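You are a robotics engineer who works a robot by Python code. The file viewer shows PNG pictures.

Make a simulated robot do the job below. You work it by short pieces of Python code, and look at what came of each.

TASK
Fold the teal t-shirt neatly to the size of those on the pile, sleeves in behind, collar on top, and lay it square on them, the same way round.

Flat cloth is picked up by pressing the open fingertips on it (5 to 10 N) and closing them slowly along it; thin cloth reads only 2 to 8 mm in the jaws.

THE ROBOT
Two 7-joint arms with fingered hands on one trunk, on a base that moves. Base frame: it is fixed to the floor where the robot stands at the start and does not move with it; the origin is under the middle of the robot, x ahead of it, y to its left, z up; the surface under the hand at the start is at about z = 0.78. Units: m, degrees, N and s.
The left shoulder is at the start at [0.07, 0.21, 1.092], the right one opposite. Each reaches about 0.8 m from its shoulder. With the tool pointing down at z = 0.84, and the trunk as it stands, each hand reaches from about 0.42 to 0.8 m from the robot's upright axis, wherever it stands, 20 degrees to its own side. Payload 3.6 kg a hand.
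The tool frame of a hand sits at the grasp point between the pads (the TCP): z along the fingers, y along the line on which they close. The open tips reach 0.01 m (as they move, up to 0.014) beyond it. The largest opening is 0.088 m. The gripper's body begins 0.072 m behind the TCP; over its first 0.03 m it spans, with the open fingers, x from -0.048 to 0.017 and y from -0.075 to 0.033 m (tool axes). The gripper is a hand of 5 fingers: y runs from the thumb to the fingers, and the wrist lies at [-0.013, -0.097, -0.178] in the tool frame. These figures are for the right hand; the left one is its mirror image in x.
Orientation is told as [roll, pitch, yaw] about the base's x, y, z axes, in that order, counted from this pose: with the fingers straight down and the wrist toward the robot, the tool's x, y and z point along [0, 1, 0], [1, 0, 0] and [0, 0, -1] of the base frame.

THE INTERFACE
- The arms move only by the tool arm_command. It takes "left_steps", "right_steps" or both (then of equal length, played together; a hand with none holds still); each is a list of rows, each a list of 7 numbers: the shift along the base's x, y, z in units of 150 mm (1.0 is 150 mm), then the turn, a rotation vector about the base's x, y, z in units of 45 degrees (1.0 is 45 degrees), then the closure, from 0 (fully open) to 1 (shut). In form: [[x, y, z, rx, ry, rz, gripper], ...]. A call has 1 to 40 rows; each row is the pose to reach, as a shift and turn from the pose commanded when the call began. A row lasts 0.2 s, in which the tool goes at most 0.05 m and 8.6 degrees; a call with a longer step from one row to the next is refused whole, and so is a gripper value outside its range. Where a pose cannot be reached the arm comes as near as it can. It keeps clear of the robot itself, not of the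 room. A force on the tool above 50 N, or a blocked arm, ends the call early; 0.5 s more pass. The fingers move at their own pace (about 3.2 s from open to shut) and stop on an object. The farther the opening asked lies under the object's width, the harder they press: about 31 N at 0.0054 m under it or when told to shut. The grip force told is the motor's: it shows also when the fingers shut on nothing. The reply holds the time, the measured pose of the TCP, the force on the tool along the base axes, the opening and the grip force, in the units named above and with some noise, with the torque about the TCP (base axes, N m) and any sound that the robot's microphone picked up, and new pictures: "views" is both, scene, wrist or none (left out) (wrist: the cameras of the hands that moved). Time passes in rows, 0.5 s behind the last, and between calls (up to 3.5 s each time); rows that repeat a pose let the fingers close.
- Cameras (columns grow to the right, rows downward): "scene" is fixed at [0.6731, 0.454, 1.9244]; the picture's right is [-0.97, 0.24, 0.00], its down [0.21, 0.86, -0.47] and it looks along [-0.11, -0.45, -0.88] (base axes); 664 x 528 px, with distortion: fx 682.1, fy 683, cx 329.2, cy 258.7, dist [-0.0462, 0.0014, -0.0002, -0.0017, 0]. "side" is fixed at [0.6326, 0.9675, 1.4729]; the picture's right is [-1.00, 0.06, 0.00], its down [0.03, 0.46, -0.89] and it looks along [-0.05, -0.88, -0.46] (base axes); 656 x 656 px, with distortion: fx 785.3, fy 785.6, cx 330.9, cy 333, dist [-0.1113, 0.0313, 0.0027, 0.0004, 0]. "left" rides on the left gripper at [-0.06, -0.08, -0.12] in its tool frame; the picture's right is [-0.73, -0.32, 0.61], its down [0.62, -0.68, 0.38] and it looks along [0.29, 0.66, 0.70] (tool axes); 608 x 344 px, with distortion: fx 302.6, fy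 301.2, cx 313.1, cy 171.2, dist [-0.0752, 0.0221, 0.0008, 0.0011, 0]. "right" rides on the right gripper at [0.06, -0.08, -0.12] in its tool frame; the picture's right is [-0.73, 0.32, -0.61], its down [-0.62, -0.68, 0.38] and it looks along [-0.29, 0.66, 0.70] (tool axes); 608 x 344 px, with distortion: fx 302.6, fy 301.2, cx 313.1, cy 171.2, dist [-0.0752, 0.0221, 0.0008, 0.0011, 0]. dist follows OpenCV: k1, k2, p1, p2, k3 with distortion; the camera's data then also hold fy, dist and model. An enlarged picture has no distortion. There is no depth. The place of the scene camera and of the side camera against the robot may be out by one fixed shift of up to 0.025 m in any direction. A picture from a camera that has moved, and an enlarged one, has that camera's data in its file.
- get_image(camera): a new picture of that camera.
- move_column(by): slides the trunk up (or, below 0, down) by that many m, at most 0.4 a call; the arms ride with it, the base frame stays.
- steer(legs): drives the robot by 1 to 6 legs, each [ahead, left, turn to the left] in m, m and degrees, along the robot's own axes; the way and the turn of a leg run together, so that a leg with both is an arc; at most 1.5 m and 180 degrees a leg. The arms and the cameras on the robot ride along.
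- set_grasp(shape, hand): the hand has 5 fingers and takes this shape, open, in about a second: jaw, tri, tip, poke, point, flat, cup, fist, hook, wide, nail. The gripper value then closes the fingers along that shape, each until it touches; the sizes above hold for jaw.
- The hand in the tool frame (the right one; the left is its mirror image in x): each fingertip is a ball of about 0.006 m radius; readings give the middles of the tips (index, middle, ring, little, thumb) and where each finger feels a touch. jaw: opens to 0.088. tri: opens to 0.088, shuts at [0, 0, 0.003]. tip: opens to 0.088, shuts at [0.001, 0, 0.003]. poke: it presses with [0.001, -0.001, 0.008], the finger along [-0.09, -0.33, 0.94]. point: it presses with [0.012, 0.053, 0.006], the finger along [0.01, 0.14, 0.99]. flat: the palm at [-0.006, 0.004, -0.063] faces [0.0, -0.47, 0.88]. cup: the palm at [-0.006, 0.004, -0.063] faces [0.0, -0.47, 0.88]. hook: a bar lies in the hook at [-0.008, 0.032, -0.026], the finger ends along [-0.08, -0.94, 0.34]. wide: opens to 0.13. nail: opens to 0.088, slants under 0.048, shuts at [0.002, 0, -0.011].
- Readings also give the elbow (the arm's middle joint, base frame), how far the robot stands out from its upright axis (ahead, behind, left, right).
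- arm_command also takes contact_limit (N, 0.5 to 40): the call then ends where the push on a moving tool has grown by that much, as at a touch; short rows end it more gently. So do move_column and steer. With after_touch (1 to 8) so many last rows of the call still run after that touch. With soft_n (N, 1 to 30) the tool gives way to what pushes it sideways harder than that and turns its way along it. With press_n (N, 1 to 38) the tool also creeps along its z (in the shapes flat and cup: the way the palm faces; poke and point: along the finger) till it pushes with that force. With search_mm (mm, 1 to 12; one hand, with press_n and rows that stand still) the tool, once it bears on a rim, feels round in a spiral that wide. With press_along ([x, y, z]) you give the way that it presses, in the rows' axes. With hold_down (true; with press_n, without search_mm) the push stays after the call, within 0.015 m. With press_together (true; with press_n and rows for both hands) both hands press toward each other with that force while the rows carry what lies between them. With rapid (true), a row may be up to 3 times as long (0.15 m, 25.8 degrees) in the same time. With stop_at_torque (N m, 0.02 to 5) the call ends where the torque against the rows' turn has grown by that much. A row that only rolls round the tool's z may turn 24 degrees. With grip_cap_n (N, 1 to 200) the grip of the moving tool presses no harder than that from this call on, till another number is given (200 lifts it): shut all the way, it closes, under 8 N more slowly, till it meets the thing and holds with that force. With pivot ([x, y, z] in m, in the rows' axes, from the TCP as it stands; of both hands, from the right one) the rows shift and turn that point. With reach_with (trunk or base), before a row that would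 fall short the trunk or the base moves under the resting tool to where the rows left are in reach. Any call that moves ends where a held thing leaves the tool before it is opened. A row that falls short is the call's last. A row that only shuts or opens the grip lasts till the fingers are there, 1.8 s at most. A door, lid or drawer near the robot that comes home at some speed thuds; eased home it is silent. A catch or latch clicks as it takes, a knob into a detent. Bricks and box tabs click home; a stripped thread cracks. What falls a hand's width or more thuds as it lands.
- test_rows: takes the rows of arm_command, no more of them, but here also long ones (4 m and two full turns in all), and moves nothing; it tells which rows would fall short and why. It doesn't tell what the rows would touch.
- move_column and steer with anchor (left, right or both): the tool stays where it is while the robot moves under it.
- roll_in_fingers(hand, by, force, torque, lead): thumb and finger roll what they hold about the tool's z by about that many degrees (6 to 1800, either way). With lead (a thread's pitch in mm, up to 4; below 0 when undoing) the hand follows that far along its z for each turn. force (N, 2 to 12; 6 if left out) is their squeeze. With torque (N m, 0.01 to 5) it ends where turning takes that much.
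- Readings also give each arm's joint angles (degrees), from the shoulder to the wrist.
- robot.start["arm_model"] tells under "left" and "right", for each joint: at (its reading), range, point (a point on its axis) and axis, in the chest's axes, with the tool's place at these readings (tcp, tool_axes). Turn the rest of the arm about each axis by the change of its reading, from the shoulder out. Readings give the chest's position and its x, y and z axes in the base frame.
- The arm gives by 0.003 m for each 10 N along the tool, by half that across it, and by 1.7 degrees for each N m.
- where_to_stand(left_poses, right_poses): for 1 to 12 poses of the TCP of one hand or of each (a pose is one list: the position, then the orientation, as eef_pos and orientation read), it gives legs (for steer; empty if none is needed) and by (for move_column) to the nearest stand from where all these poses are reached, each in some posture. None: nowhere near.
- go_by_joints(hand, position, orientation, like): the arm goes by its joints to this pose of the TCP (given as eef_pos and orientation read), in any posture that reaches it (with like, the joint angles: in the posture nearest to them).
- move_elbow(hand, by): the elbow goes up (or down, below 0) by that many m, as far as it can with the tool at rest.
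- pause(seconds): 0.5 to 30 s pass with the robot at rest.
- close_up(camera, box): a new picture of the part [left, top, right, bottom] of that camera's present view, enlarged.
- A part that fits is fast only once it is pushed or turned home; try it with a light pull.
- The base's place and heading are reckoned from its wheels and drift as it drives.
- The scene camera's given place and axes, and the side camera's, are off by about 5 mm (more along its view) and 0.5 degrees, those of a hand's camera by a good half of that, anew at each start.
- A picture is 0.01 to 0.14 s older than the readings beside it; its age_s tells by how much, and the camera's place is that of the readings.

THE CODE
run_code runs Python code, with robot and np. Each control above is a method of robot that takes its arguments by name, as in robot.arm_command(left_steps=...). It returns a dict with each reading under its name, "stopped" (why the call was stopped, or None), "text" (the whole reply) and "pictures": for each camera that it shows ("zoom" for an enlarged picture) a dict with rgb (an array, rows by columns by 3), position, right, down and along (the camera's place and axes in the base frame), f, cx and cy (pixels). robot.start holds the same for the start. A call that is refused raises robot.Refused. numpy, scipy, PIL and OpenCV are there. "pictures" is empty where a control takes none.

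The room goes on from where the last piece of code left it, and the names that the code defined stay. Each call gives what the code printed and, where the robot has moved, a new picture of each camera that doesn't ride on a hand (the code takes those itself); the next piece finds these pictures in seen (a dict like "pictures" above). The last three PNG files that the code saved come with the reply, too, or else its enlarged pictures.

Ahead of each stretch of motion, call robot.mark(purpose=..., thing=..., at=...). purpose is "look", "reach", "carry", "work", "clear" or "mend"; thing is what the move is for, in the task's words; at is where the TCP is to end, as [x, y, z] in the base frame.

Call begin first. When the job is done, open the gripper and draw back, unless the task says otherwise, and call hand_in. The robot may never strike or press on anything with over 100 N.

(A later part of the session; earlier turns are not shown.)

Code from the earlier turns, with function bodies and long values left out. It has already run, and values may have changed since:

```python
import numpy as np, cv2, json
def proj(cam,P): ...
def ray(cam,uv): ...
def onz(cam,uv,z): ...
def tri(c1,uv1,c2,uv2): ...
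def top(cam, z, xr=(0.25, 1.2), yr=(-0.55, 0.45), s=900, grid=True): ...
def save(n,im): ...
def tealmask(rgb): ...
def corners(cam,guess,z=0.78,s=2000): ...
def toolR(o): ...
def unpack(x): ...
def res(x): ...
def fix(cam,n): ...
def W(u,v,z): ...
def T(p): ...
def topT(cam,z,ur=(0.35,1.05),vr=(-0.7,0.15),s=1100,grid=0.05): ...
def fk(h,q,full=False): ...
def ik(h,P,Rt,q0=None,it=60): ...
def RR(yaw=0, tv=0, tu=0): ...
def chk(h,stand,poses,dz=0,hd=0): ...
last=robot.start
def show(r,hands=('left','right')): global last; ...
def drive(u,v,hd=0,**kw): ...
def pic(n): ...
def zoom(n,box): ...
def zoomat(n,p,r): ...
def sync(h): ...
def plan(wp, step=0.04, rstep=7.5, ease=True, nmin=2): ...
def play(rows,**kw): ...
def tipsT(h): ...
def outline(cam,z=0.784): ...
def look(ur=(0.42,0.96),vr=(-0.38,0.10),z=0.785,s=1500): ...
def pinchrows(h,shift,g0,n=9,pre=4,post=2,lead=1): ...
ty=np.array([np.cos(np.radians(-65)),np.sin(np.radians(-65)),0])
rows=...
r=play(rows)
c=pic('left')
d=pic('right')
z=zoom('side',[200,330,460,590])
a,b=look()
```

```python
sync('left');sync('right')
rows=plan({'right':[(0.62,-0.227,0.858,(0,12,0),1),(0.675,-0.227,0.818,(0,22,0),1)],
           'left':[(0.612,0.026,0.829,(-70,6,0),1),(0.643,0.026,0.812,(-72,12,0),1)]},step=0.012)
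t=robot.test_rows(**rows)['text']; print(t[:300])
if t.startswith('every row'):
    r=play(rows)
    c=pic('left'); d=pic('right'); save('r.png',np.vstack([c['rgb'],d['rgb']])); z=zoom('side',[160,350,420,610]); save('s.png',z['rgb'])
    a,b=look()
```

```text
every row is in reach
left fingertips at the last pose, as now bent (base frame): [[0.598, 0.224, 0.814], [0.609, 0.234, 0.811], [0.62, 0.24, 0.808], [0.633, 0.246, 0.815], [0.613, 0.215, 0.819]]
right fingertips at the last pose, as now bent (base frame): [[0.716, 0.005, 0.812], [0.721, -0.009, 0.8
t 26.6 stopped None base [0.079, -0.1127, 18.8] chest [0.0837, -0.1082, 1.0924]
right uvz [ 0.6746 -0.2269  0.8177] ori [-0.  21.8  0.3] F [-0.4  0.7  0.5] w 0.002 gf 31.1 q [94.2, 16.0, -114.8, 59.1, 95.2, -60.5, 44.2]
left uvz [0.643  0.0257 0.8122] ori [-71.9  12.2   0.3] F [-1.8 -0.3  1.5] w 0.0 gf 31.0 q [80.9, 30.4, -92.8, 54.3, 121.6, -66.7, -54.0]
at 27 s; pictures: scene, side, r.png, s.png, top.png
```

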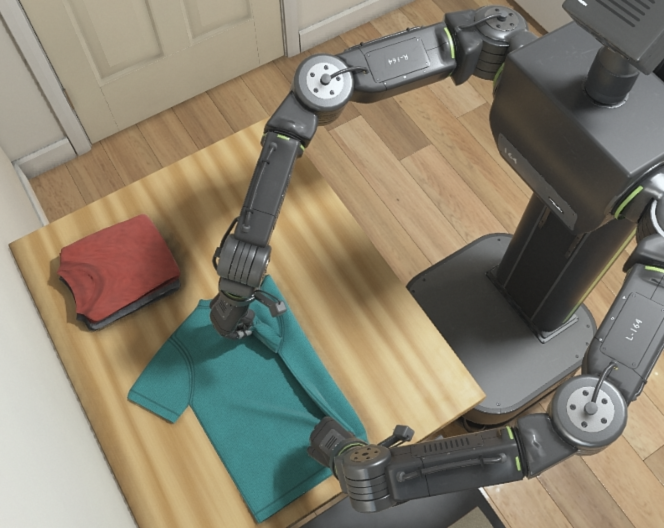

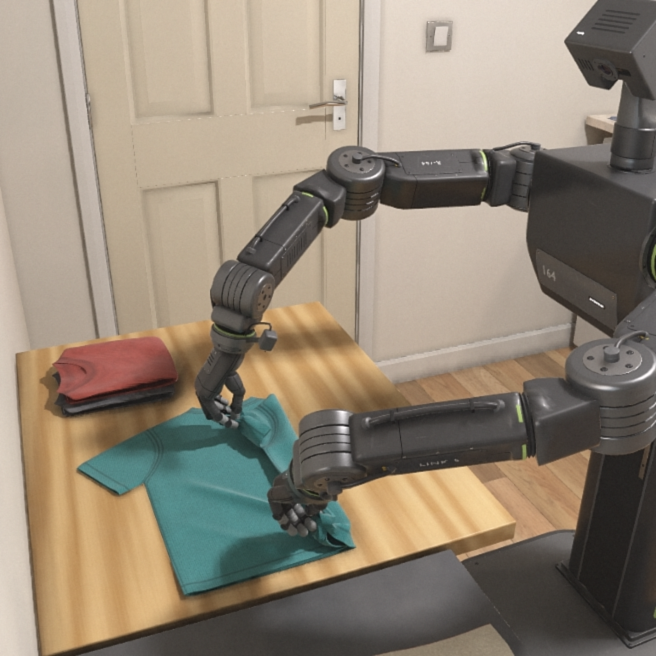

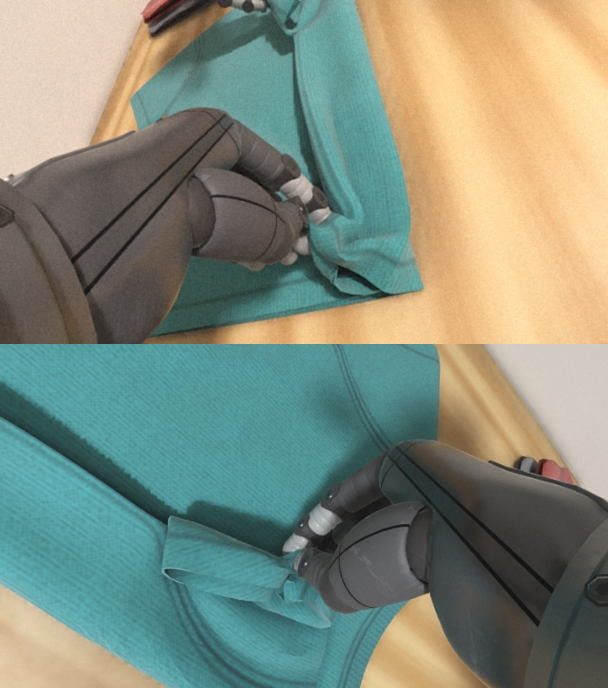

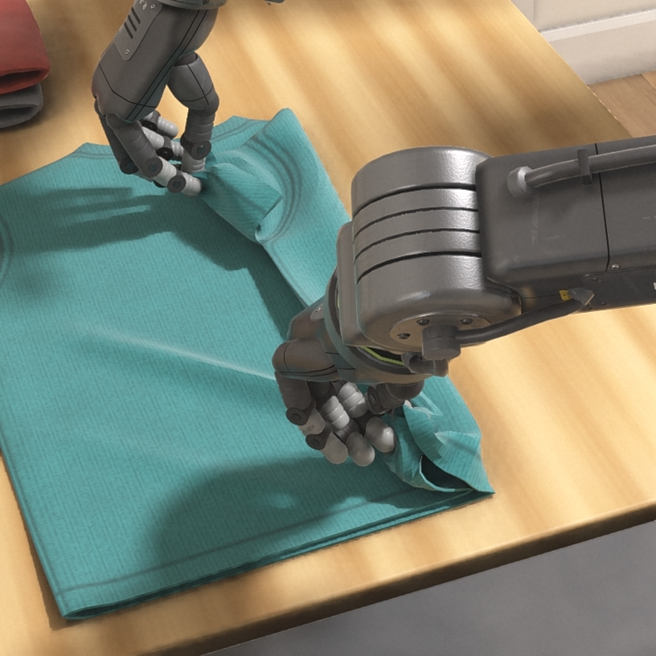

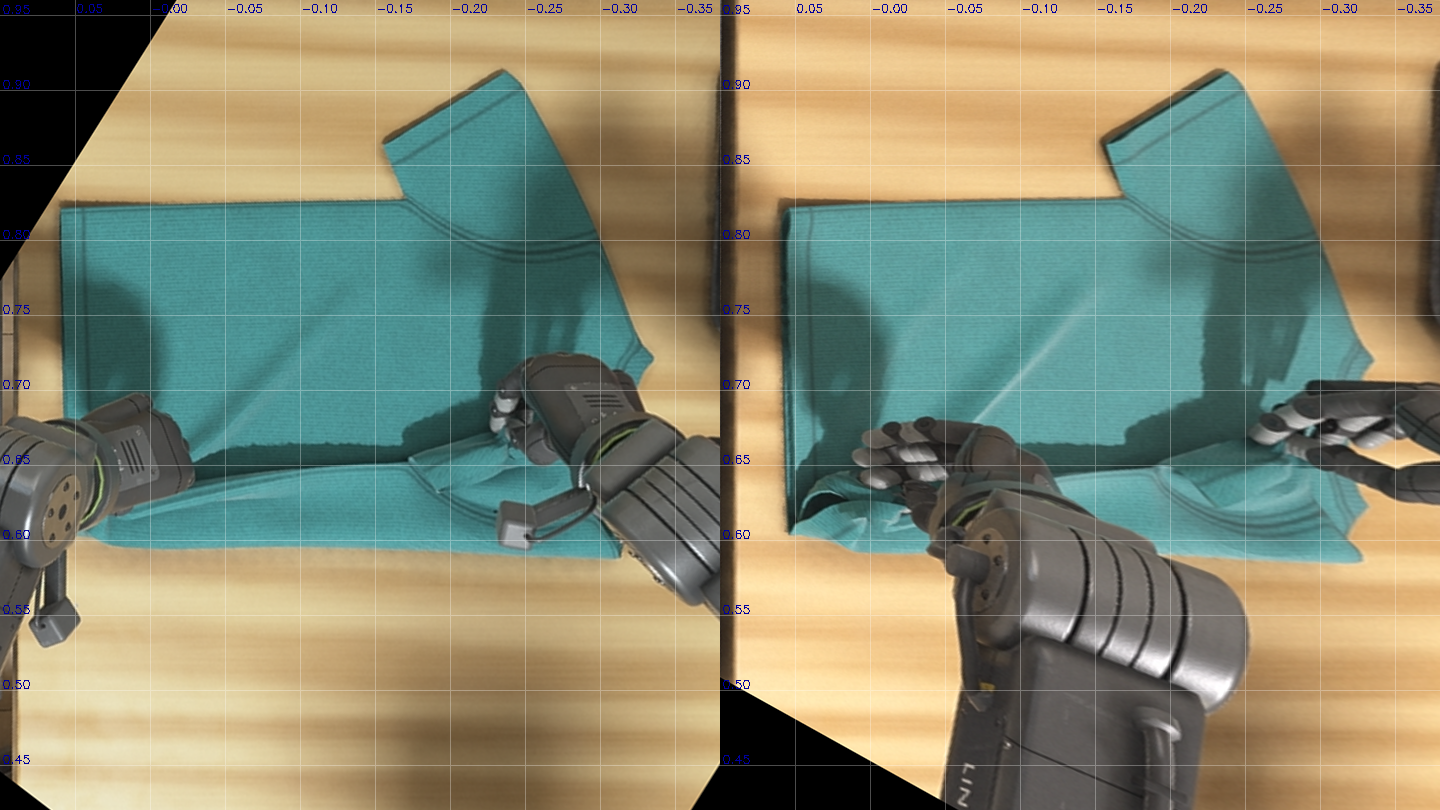

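```python
r=play(plan({'right':[(0.686,-0.227,0.806,(0,22,0),1)],'left':[(0.657,0.028,0.804,(-72,12,0),1)]},step=0.006))
robot.mark(purpose='clear',thing='near flap of the teal t-shirt',at=W(0.72,-0.227,0.88).tolist())
rows=plan({'right':[(0.700,-0.227,0.806,(0,14,0),0.8),(0.722,-0.227,0.808,(0,6,0),0.62),(0.742,-0.227,0.822,(0,0,0),0.55)],
           'left':[(0.660,0.028,0.805,(-72,10,0),0.8),(0.666,0.030,0.809,(-72,6,0),0.62),(0.675,0.034,0.825,(-70,0,0),0.55)]},step=0.005,ease=False)
t=robot.test_rows(**rows)['text']; print(t[:300])
if t.startswith('every row'):
    r=play(rows)
    c=pic('left'); d=pic('right'); save('r.png',np.vstack([c['rgb'],d['rgb']])); z=zoom('side',[160,350,420,610]); save('s.png',z['rgb'])
    a,b=look()
```

```text
t 27.8 stopped None base [0.079, -0.1127, 18.8] chest [0.0837, -0.1082, 1.0924]
right uvz [ 0.686  -0.2266  0.8057] ori [-0.  21.8  0.3] F [-0.4  0.3  0.9] w 0.002 gf 31.3 q [91.5, 13.4, -113.8, 52.5, 95.9, -60.3, 40.6]
left uvz [0.6569 0.0277 0.8043] ori [-71.9  12.2   0.3] F [-1.5 -0.7  2. ] w 0.0 gf 30.5 q [79.8, 26.3, -91.7, 45.6, 122.2, -69.0, -58.3]
every row is in reach
left fingertips at the last pose, as now bent (base frame): [[0.626, 0.242, 0.826], [0.637, 0.251, 0.826], [0.648, 0.259, 0.826], [0.659, 0.264, 0.836], [0.64, 0.233, 0.834]]
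right fingertips at the last pose, as now bent (base frame): [[0.781, 0.027, 0.819], [0.786, 0.013, 0.8
t 31.0 stopped None base [0.079, -0.1127, 18.8] chest [0.0837, -0.1082, 1.0923]
right uvz [ 0.7418 -0.2274  0.8216] ori [ 0.1 -0.1  0. ] F [-0.4  0.1 -0.4] w 0.0391 gf 0.1 q [95.3, 15.0, -121.2, 60.4, 75.3, -42.5, 61.0]
left uvz [0.6753 0.034  0.8257] ori [-69.8   0.2   0.2] F [-1.2 -1.2  1.1] w 0.0207 gf 0.0 q [82.0, 33.7, -92.2, 59.3, 117.5, -56.5, -55.3]
at 32 s; pictures: scene, side, r.png, s.png, top.png
```

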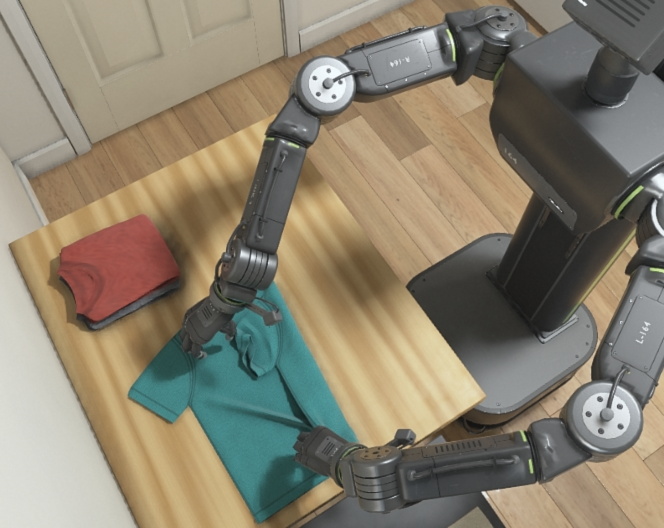

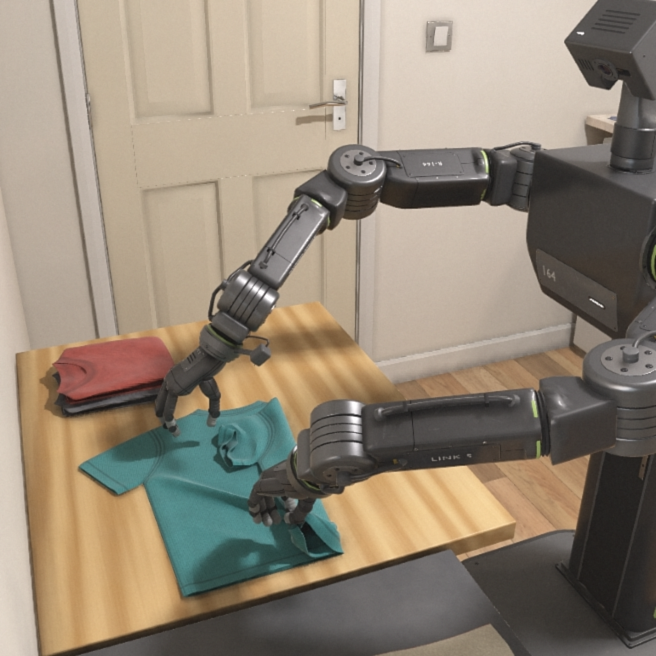

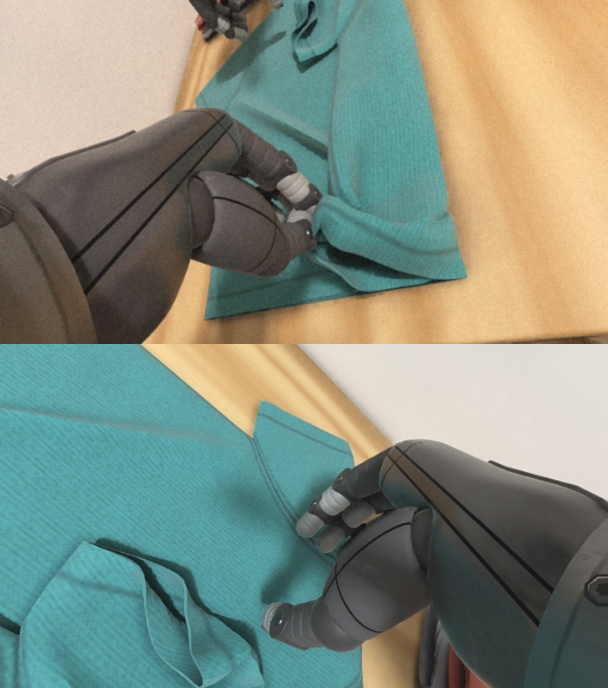

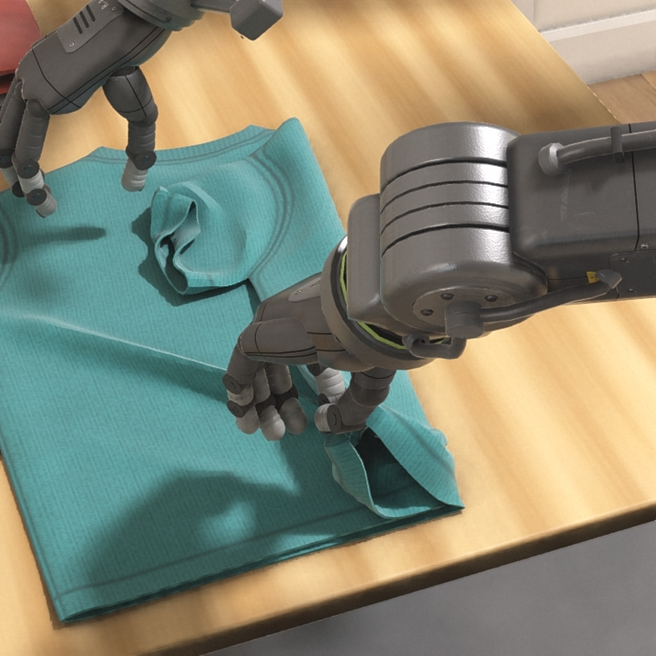

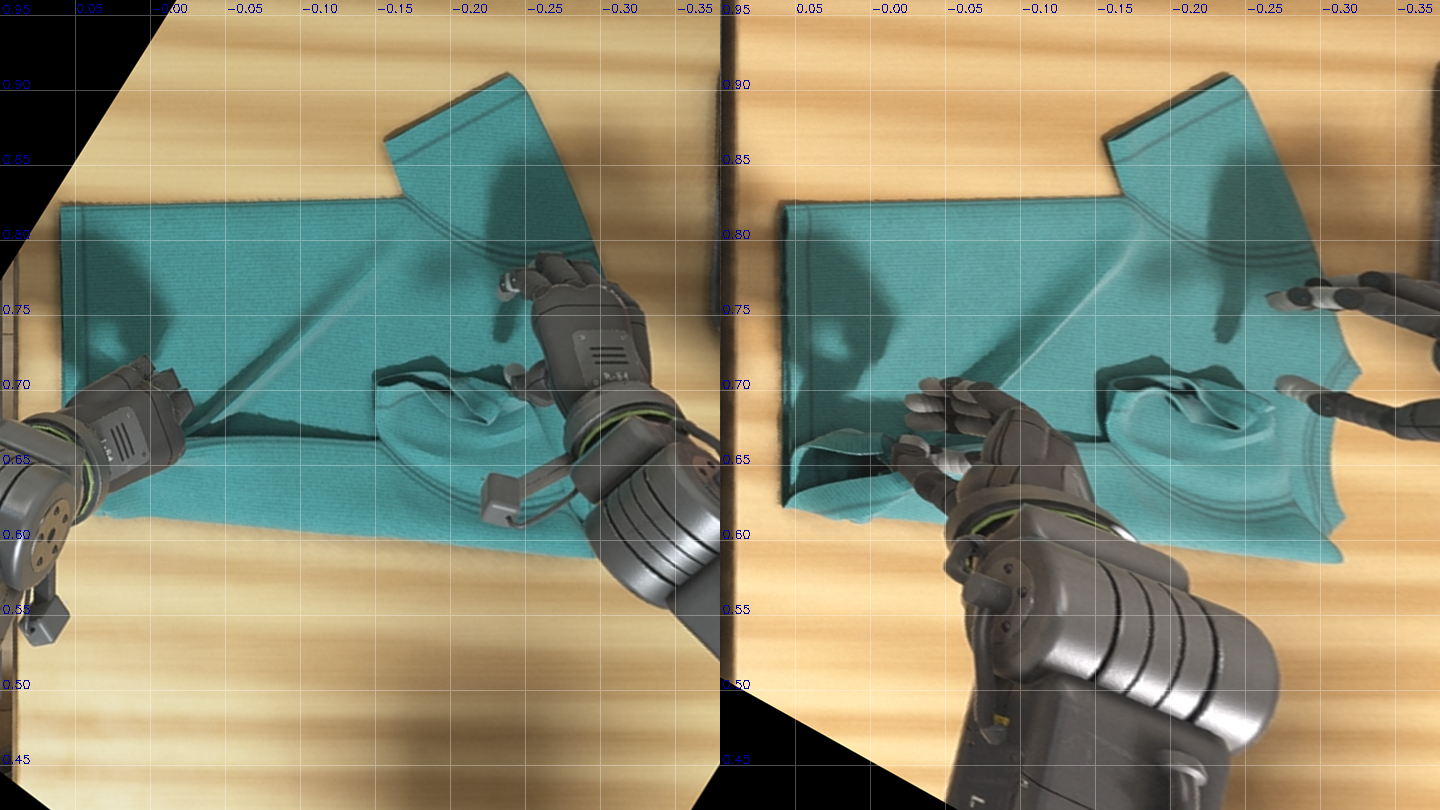

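```python
print(last['text']); print(tipsT('left').round(4))
z=zoom('left',[240,150,400,290]); z=zoomat('side',(0.665,0.03,0.815),0.045)
```

```text
time: 31.0
left_eef_pos: [0.63, 0.2455, 0.8257]
left_orientation: [-0.1, 0.3, -51.4]
left_force: [-0.8, -1.5, 1.1]
left_ft_torque: [0.26, -0.06, 0.01]
left_grip_width: 0.0207
left_finger_force: 0.0
left_shape: jaw
left_fingertips: [[-0.0045, 0.0039, 0.0014], [0.0087, 0.0255, 0.0041], [0.0226, 0.0257, 0.0004], [0.0364, 0.0282, -0.0097], [0.0035, 0.0082, -0.0058]]
left_joint angles: [82.0, 33.7, -92.2, 59.3, 117.5, -56.5, -55.3]
left_elbow: [0.288, 0.335, 1.054]
right_eef_pos: [0.7756, 0.0185, 0.8216]
right_orientation: [0.0, -0.1, 18.5]
right_force: [-0.4, 0.0, -0.4]
right_ft_torque: [0.01, -0.1, -0.03]
right_grip_width: 0.0391
right_finger_force: 0.1
right_shape: jaw
right_fingertips: [[0.0051, 0.0245, 0.0031], [-0.0103, 0.0265, 0.0031], [-0.0234, 0.0261, 0.0005], [-0.0356, 0.0276, -0.0104], [-0.0002, -0.0264, 0.002]]
right_joint angles: [95.3, 15.0, -121.2, 60.4, 75.3, -42.5, 61.0]
right_elbow: [0.518, -0.243, 1.105]
left joints allow a turn about the tool's z of: [20.0, -150.0]
right joints allow a turn about the tool's z of: [50.0, -60.0]
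trunk travel left (down, up): [-0.628, 0.312]
robot x, y, heading: [0.079, -0.1127, 18.8]
stands out: [0.76, 0.27, 0.42, 0.34]
chest position: [0.0837, -0.1082, 1.0923]
chest axes: [[0.9484, 0.3172, -0.004], [-0.3172, 0.9484, -0.0004], [0.0036, 0.0016, 1.0]]
[[0.6724 0.0288 0.8243]
 [0.6922 0.0131 0.8215]
 [0.7054 0.0177 0.8251]
 [0.7192 0.0201 0.8352]
 [0.6814 0.0275 0.8315]]
at 34 s; pictures: 075_zoom.png, 076_zoom.png
```

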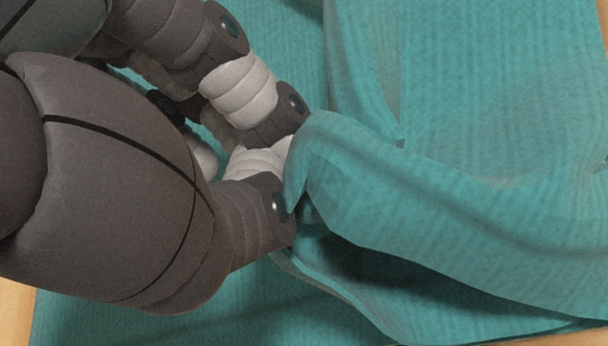

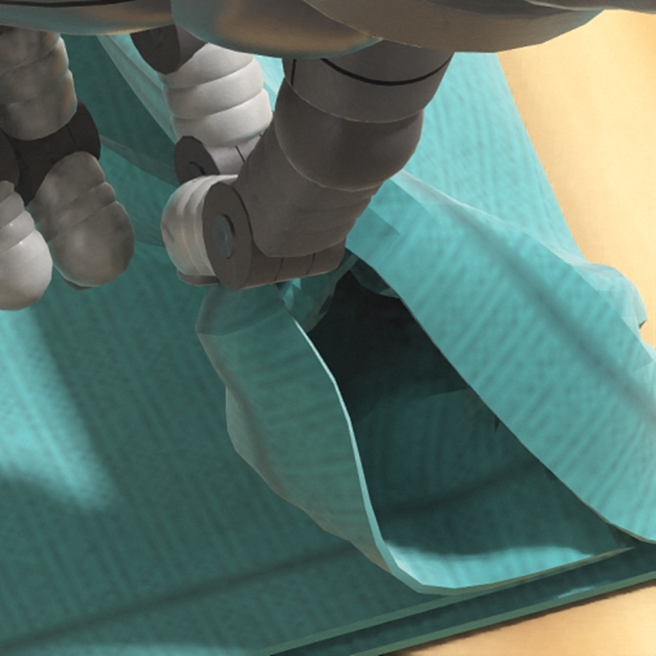

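```python
robot.mark(purpose='mend',thing='near hem corner of the teal t-shirt',at=W(0.642,0.024,0.808).tolist())
r=play(plan({'left':[(0.645,0.026,0.835,(-70,0,0),0.55),(0.612,0.022,0.832,(-70,0,0),0.55),(0.640,0.024,0.808,(-72,8,0),0.55)]},step=0.010))
print(r['left_fingertips'])
a,b=look()
c=pic('left'); save('r.png',c['rgb'])
```

```text
t 37.3 stopped None base [0.079, -0.1127, 18.8] chest [0.0836, -0.1081, 1.0919]
left uvz [0.6398 0.0239 0.8083] ori [-71.9   8.3   0. ] F [-1.  -1.1  1.8] w 0.0238 gf 0.1 q [80.7, 33.7, -93.3, 61.2, 119.8, -61.2, -53.0]
[[-0.0036, 0.0044, 0.0005], [0.0087, 0.0255, 0.0041], [0.0226, 0.0257, 0.0004], [0.0364, 0.0282, -0.0097], [0.0032, 0.008, -0.0058]]
at 39 s; pictures: scene, side, top.png, r.png
```

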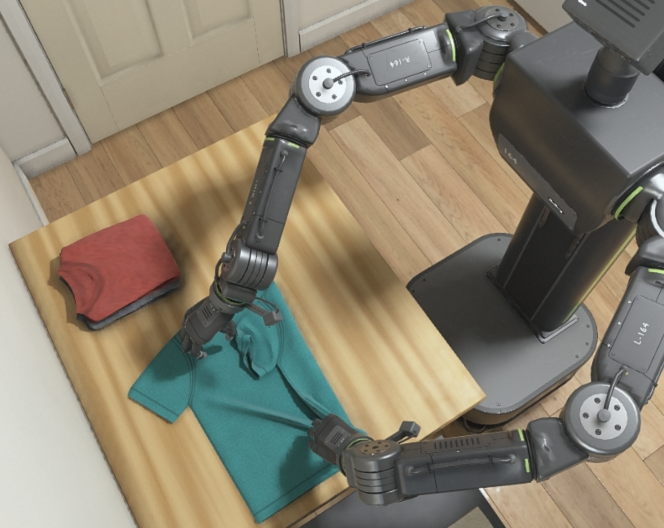

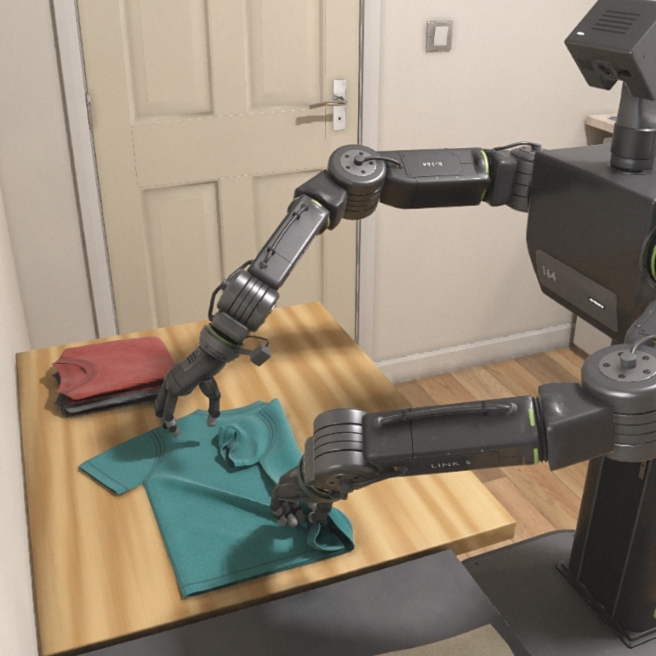

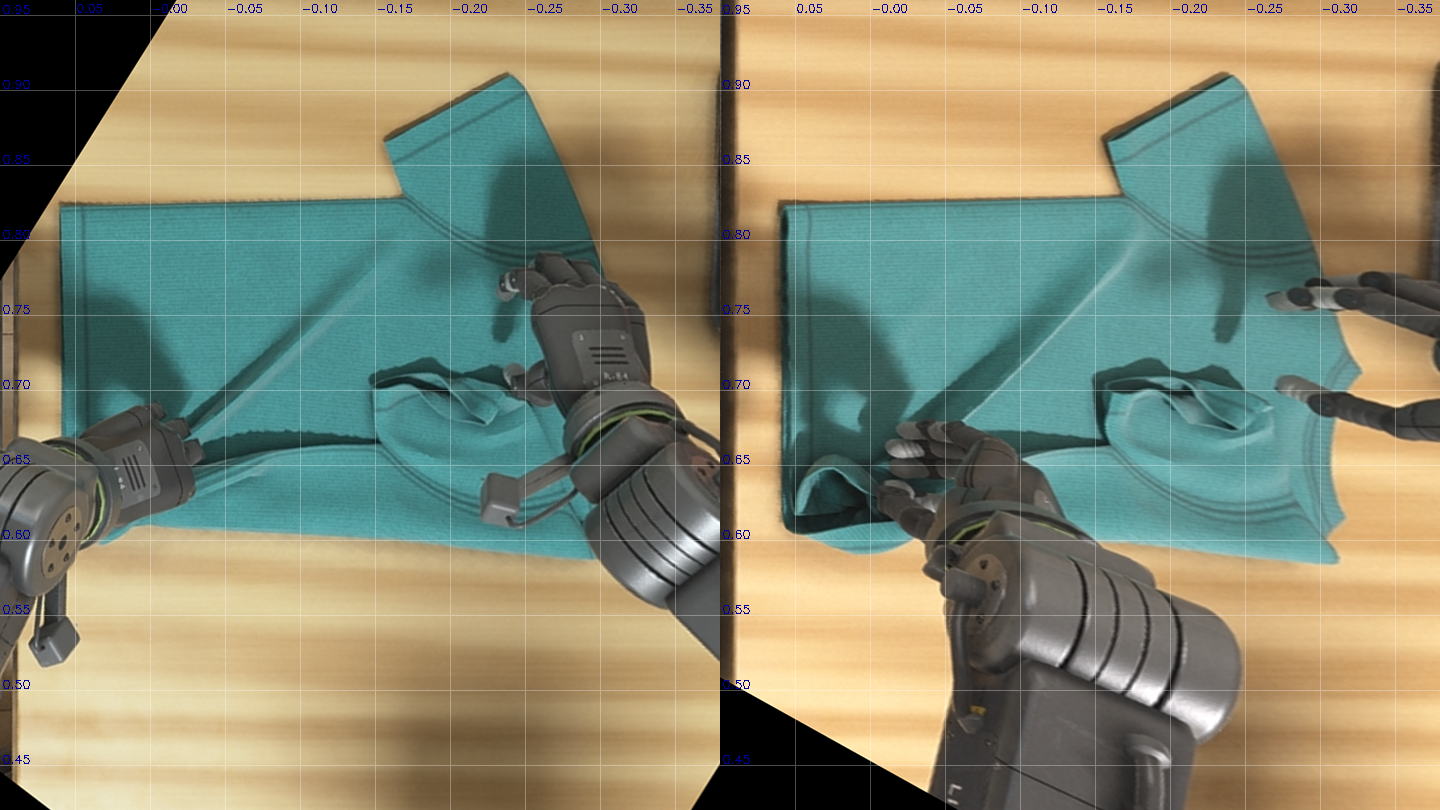

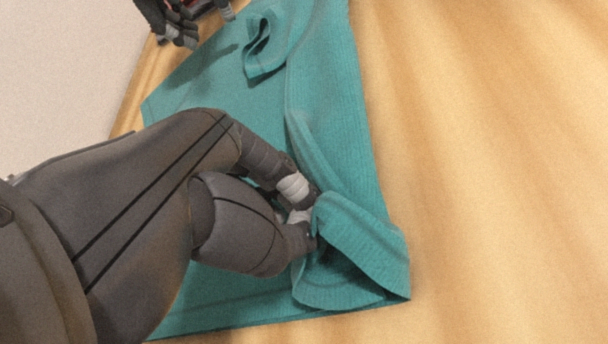

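```python
robot.mark(purpose='mend',thing='free the left fingers from the hem corner',at=W(0.648,0.024,0.810).tolist())
r=play(plan({'left':[(0.648,0.024,0.810,(-72,4,0),0.2)]},nmin=6,ease=False))
print(r['left_fingertips'])
c=pic('left'); save('r.png',cv2.resize(c['rgb'],None,fx=1.6,fy=1.6)); z=zoomat('side',(0.64,0.03,0.81),0.06); save('s.png',z['rgb'])
```

```text
t 40.7 stopped None base [0.079, -0.1127, 18.8] chest [0.0837, -0.1082, 1.0919]
left uvz [0.6479 0.0238 0.8105] ori [-72.    4.1   0.4] F [-1.5 -0.3  1.4] w 0.0231 gf 0.0 q [80.9, 34.8, -93.0, 63.6, 117.5, -57.7, -53.2]
[[-0.0043, 0.0027, 0.002], [0.0101, 0.0412, 0.004], [0.0226, 0.0404, 0.0005], [0.0354, 0.041, -0.0128], [0.0033, 0.0071, -0.0053]]
at 41 s; pictures: scene, side, r.png, s.png
```

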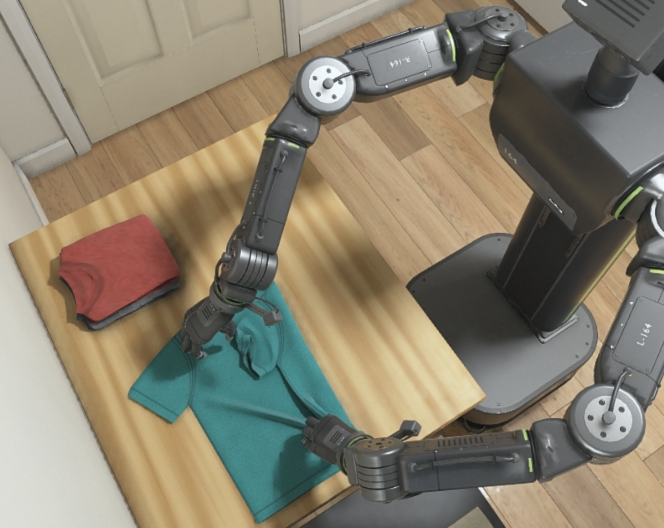

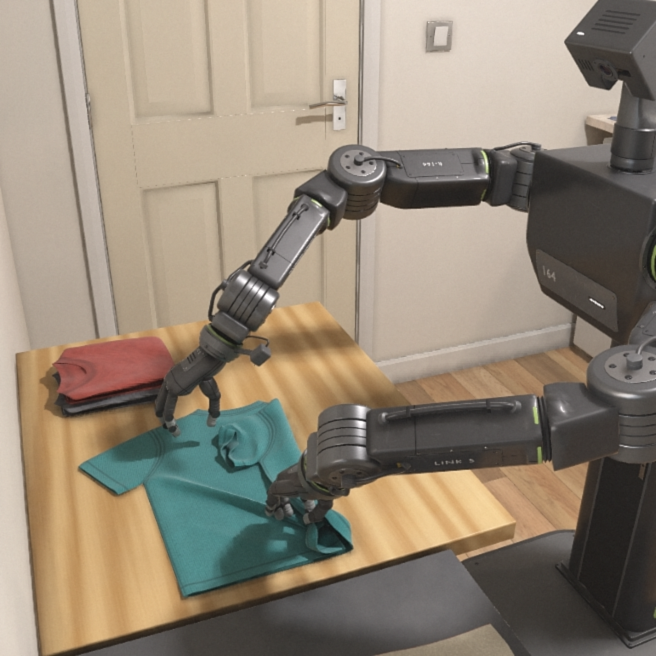

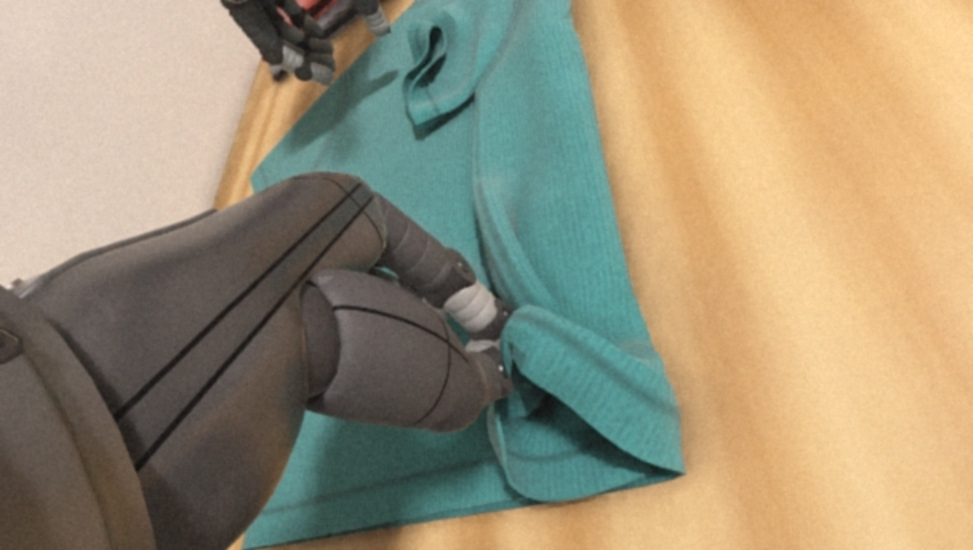

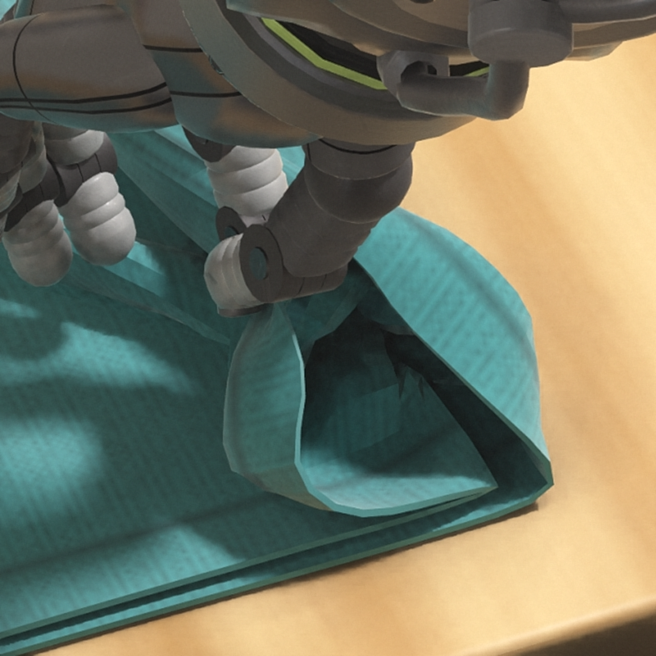

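```python
r=play({'left_steps':[[0,0,0.02,0,0,0,0.0]]*3})
print(r['left_fingertips']); print(r['text'][-400:])
z=zoom('left',[240,150,400,290]); save('r.png',z['rgb']); z=zoomat('side',(0.645,0.025,0.815),0.03); save('s.png',z['rgb']); z=zoomat('right',(0.645,0.025,0.815),0.05) if 0<proj(pic('right'),W(0.645,0.025,0.815))[0]<608 else None
```

```text
t 44.5 stopped None base [0.079, -0.1127, 18.8] chest [0.0836, -0.1081, 1.0919]
left uvz [0.6477 0.024  0.813 ] ori [-72.    4.2   0.4] F [-0.8 -0.7  1.3] w 0.0184 gf 0.1 q [81.1, 34.9, -93.0, 63.9, 117.4, -57.9, -52.9]
[[-0.0042, 0.0042, 0.004], [0.0105, 0.0496, 0.0022], [0.0228, 0.0509, -0.0004], [0.0362, 0.0479, -0.017], [0.0035, 0.0089, -0.004]]
3, 14.9, -121.1, 60.3, 75.4, -42.6, 60.9]
right_elbow: [0.518, -0.243, 1.105]
left joints allow a turn about the tool's z of: [30.0, -150.0]
trunk travel left (down, up): [-0.628, 0.312]
robot x, y, heading: [0.079, -0.1127, 18.8]
stands out: [0.76, 0.27, 0.43, 0.34]
chest position: [0.0836, -0.1081, 1.0919]
chest axes: [[0.9484, 0.3172, -0.0039], [-0.3172, 0.9484, -0.0005], [0.0035, 0.0017, 1.0]]
at 45 s; pictures: scene, side, r.png, s.png
```

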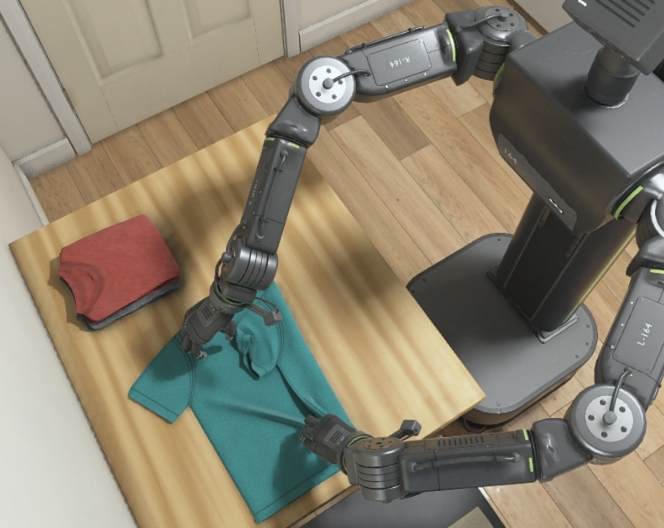

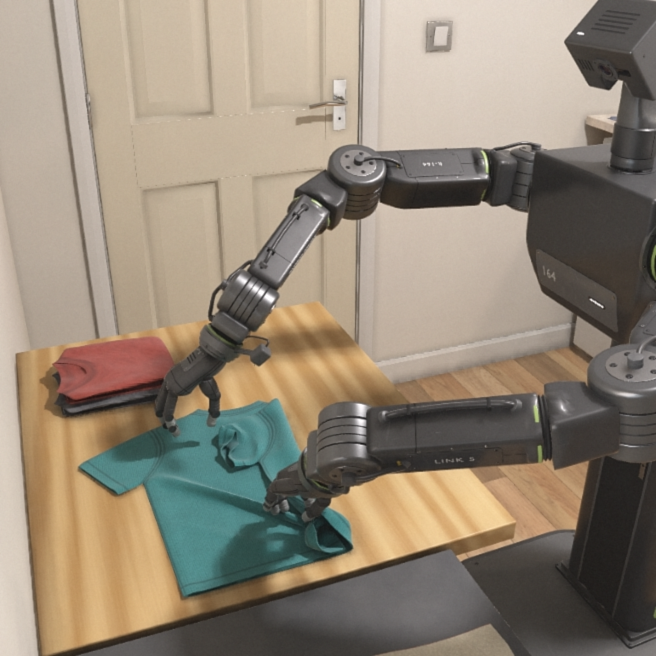

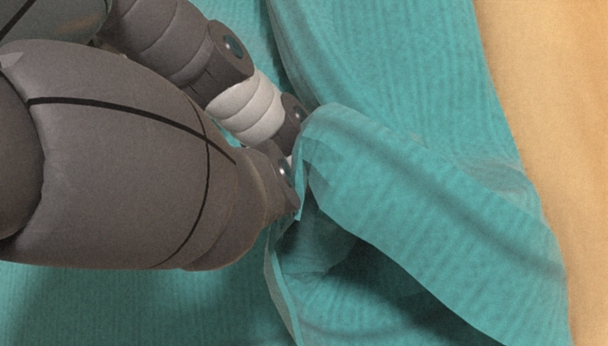

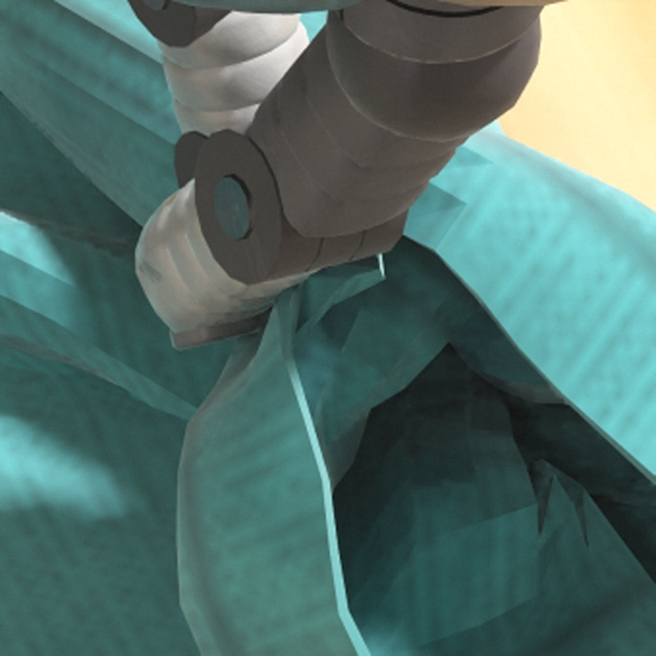

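```python
r=robot.set_grasp(shape='poke',hand='left'); show(r,['left'])
print(r['left_fingertips'])
c=pic('left'); save('r.png',cv2.resize(c['rgb'],None,fx=1.6,fy=1.6)); z=zoomat('side',(0.645,0.025,0.815),0.06); save('s.png',z['rgb'])
```

```text
t 48.9 stopped None base [0.079, -0.1127, 18.8] chest [0.0836, -0.1081, 1.0919]
left uvz [0.6477 0.0239 0.813 ] ori [-72.    4.1   0.3] F [-1.4 -0.5  2.4] w 0.0 gf 0.2 q [81.1, 35.0, -92.9, 63.9, 117.4, -57.8, -52.9]
[[-0.0007, 0.0041, 0.0034], [0.0074, -0.0029, -0.0362], [0.0216, -0.0062, -0.0407], [0.0317, -0.0073, -0.0459], [-0.0099, 0.0004, -0.0317]]
at 49 s; pictures: scene, side, r.png, s.png
```

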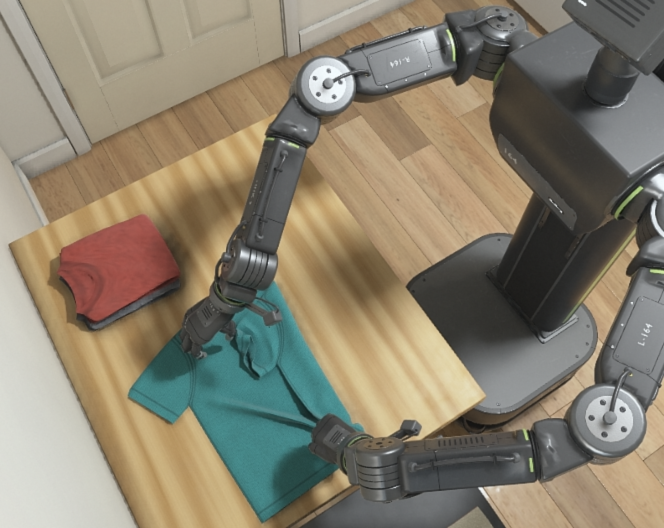

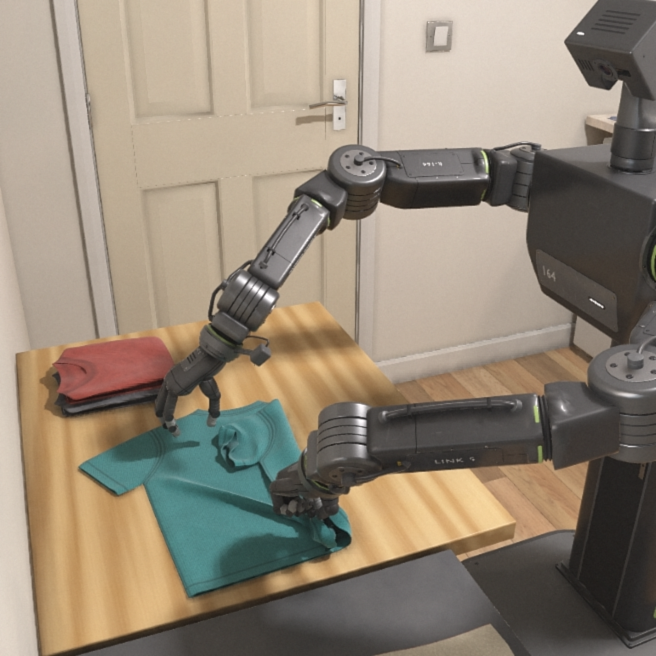

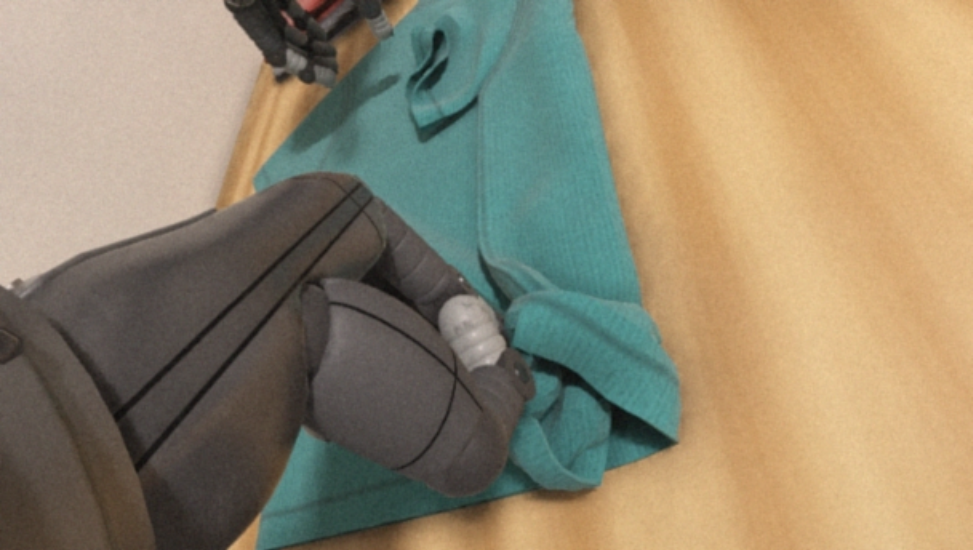

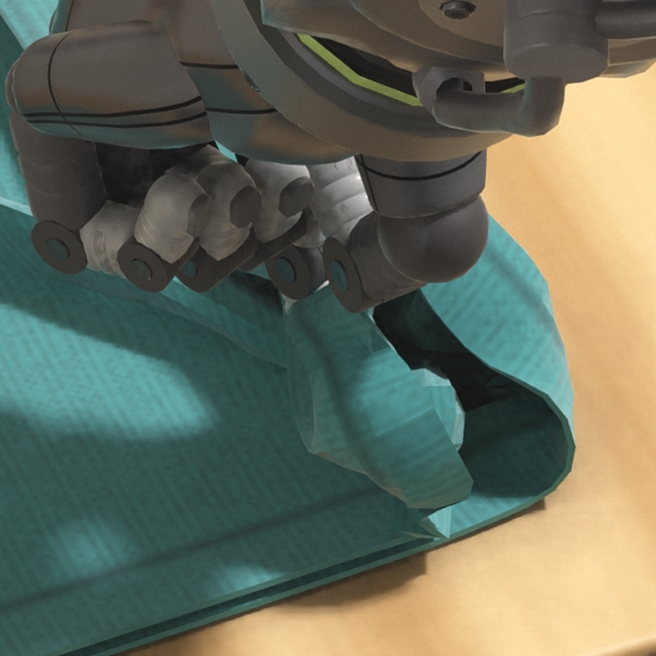

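```python
robot.mark(purpose='clear',thing='near hem corner of the teal t-shirt',at=W(0.66,0.005,0.842).tolist())
r=play(plan({'left':[(0.658,0.008,0.838,(-72,4,0),0.0)]},step=0.008))
print(r['left_fingertips'])
c=pic('left'); save('r.png',cv2.resize(c['rgb'],None,fx=1.6,fy=1.6)); z=zoomat('side',(0.645,0.025,0.81),0.06); save('s.png',z['rgb'])
```

```text
t 50.7 stopped None base [0.079, -0.1127, 18.8] chest [0.0837, -0.1081, 1.0919]
left uvz [0.658  0.0079 0.8386] ori [-72.    4.1   0.3] F [-1.2 -0.   1. ] w 0.0 gf 0.1 q [83.4, 32.2, -91.9, 61.7, 117.2, -60.2, -50.9]
[[-0.0018, 0.0003, 0.0013], [0.0077, -0.0025, -0.0383], [0.0206, -0.0057, -0.0452], [0.0313, -0.0072, -0.0518], [-0.0054, -0.0031, -0.0349]]
at 51 s; pictures: scene, side, r.png, s.png
```

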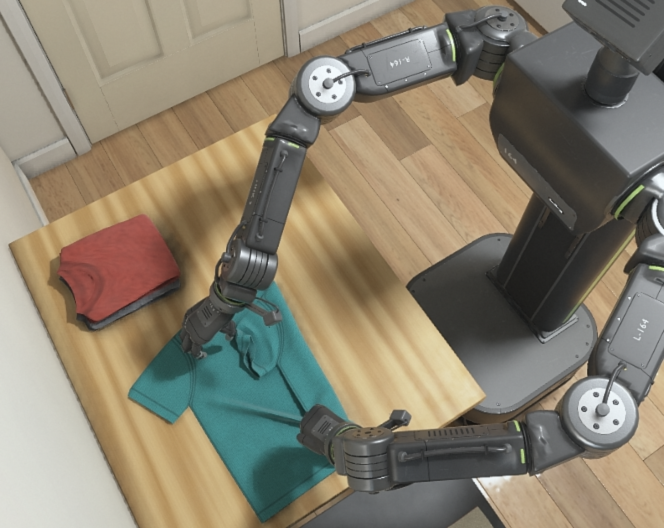

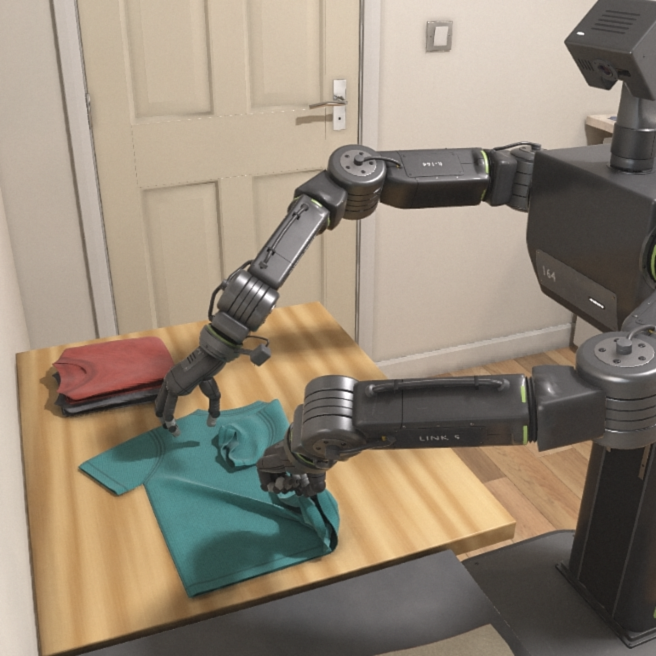

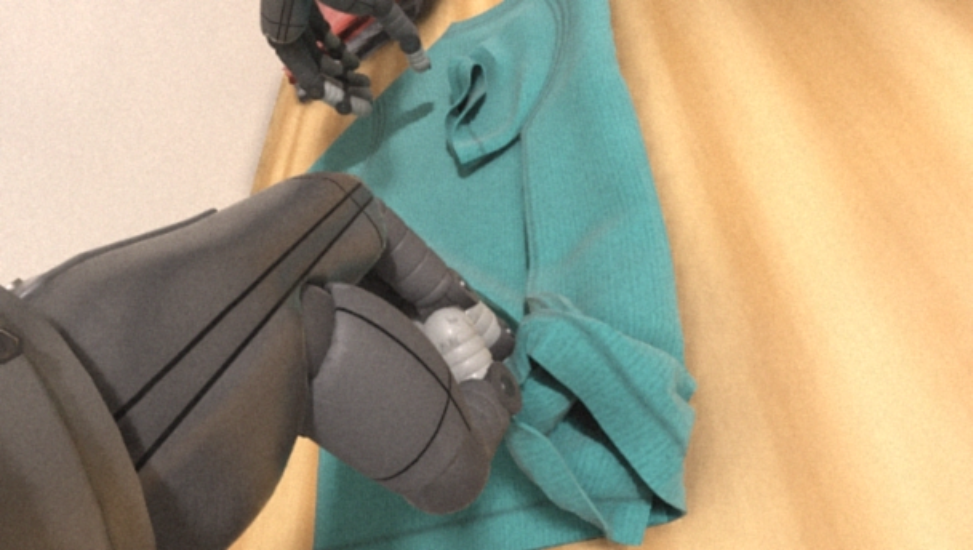

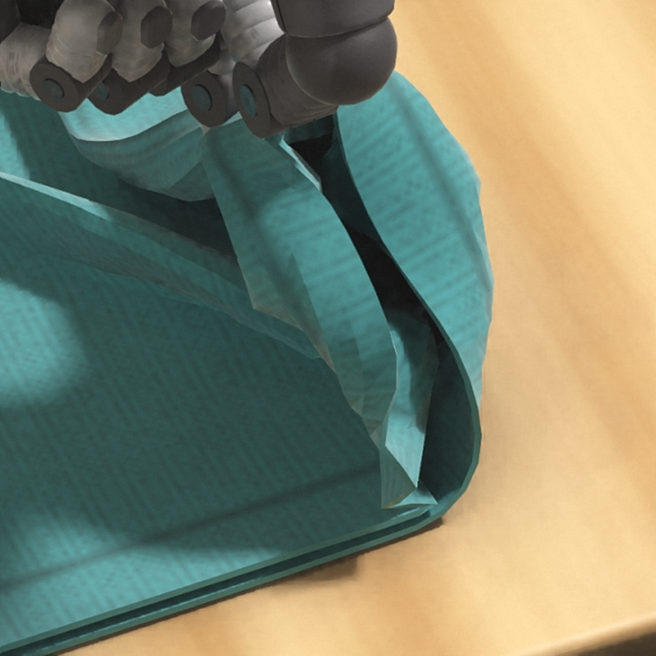

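```python
z=zoomat('side',(0.658,0.008,0.838),0.028); z=zoom('left',[270,160,390,280]); z=zoomat('scene',(0.65,0.0,0.82),0.08)
print(last['text'])
```

```text
time: 50.7
left_eef_pos: [0.6218, 0.2153, 0.8386]
left_orientation: [-3.8, 1.6, -53.6]
left_force: [-1.1, -0.4, 1.0]
left_ft_torque: [0.11, -0.11, -0.01]
left_grip_width: 0.0
left_finger_force: 0.1
left_shape: poke
left_fingertips: [[-0.0018, 0.0003, 0.0013], [0.0077, -0.0025, -0.0383], [0.0206, -0.0057, -0.0452], [0.0313, -0.0072, -0.0518], [-0.0054, -0.0031, -0.0349]]
left_joint angles: [83.4, 32.2, -91.9, 61.7, 117.2, -60.2, -50.9]
left_elbow: [0.295, 0.33, 1.059]
right_eef_pos: [0.7756, 0.0189, 0.8217]
right_orientation: [0.0, -0.1, 18.5]
right_force: [0.3, 0.1, 0.0]
right_ft_torque: [-0.02, 0.01, -0.02]
right_grip_width: 0.0391
right_finger_force: 0.1
right_shape: jaw
right_fingertips: [[0.0051, 0.0245, 0.0031], [-0.0103, 0.0265, 0.0031], [-0.0234, 0.0261, 0.0005], [-0.0356, 0.0276, -0.0104], [-0.0002, -0.0264, 0.002]]
right_joint angles: [95.3, 14.9, -121.1, 60.3, 75.4, -42.6, 60.9]
right_elbow: [0.518, -0.243, 1.105]
left joints allow a turn about the tool's z of: [20.0, -150.0]
trunk travel left (down, up): [-0.628, 0.312]
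robot x, y, heading: [0.079, -0.1127, 18.8]
stands out: [0.76, 0.27, 0.41, 0.34]
chest position: [0.0837, -0.1081, 1.0919]
chest axes: [[0.9484, 0.3172, -0.0039], [-0.3172, 0.9484, -0.0005], [0.0036, 0.0017, 1.0]]
at 51 s; pictures: 099_zoom.png, 100_zoom.png, 101_zoom.png
```

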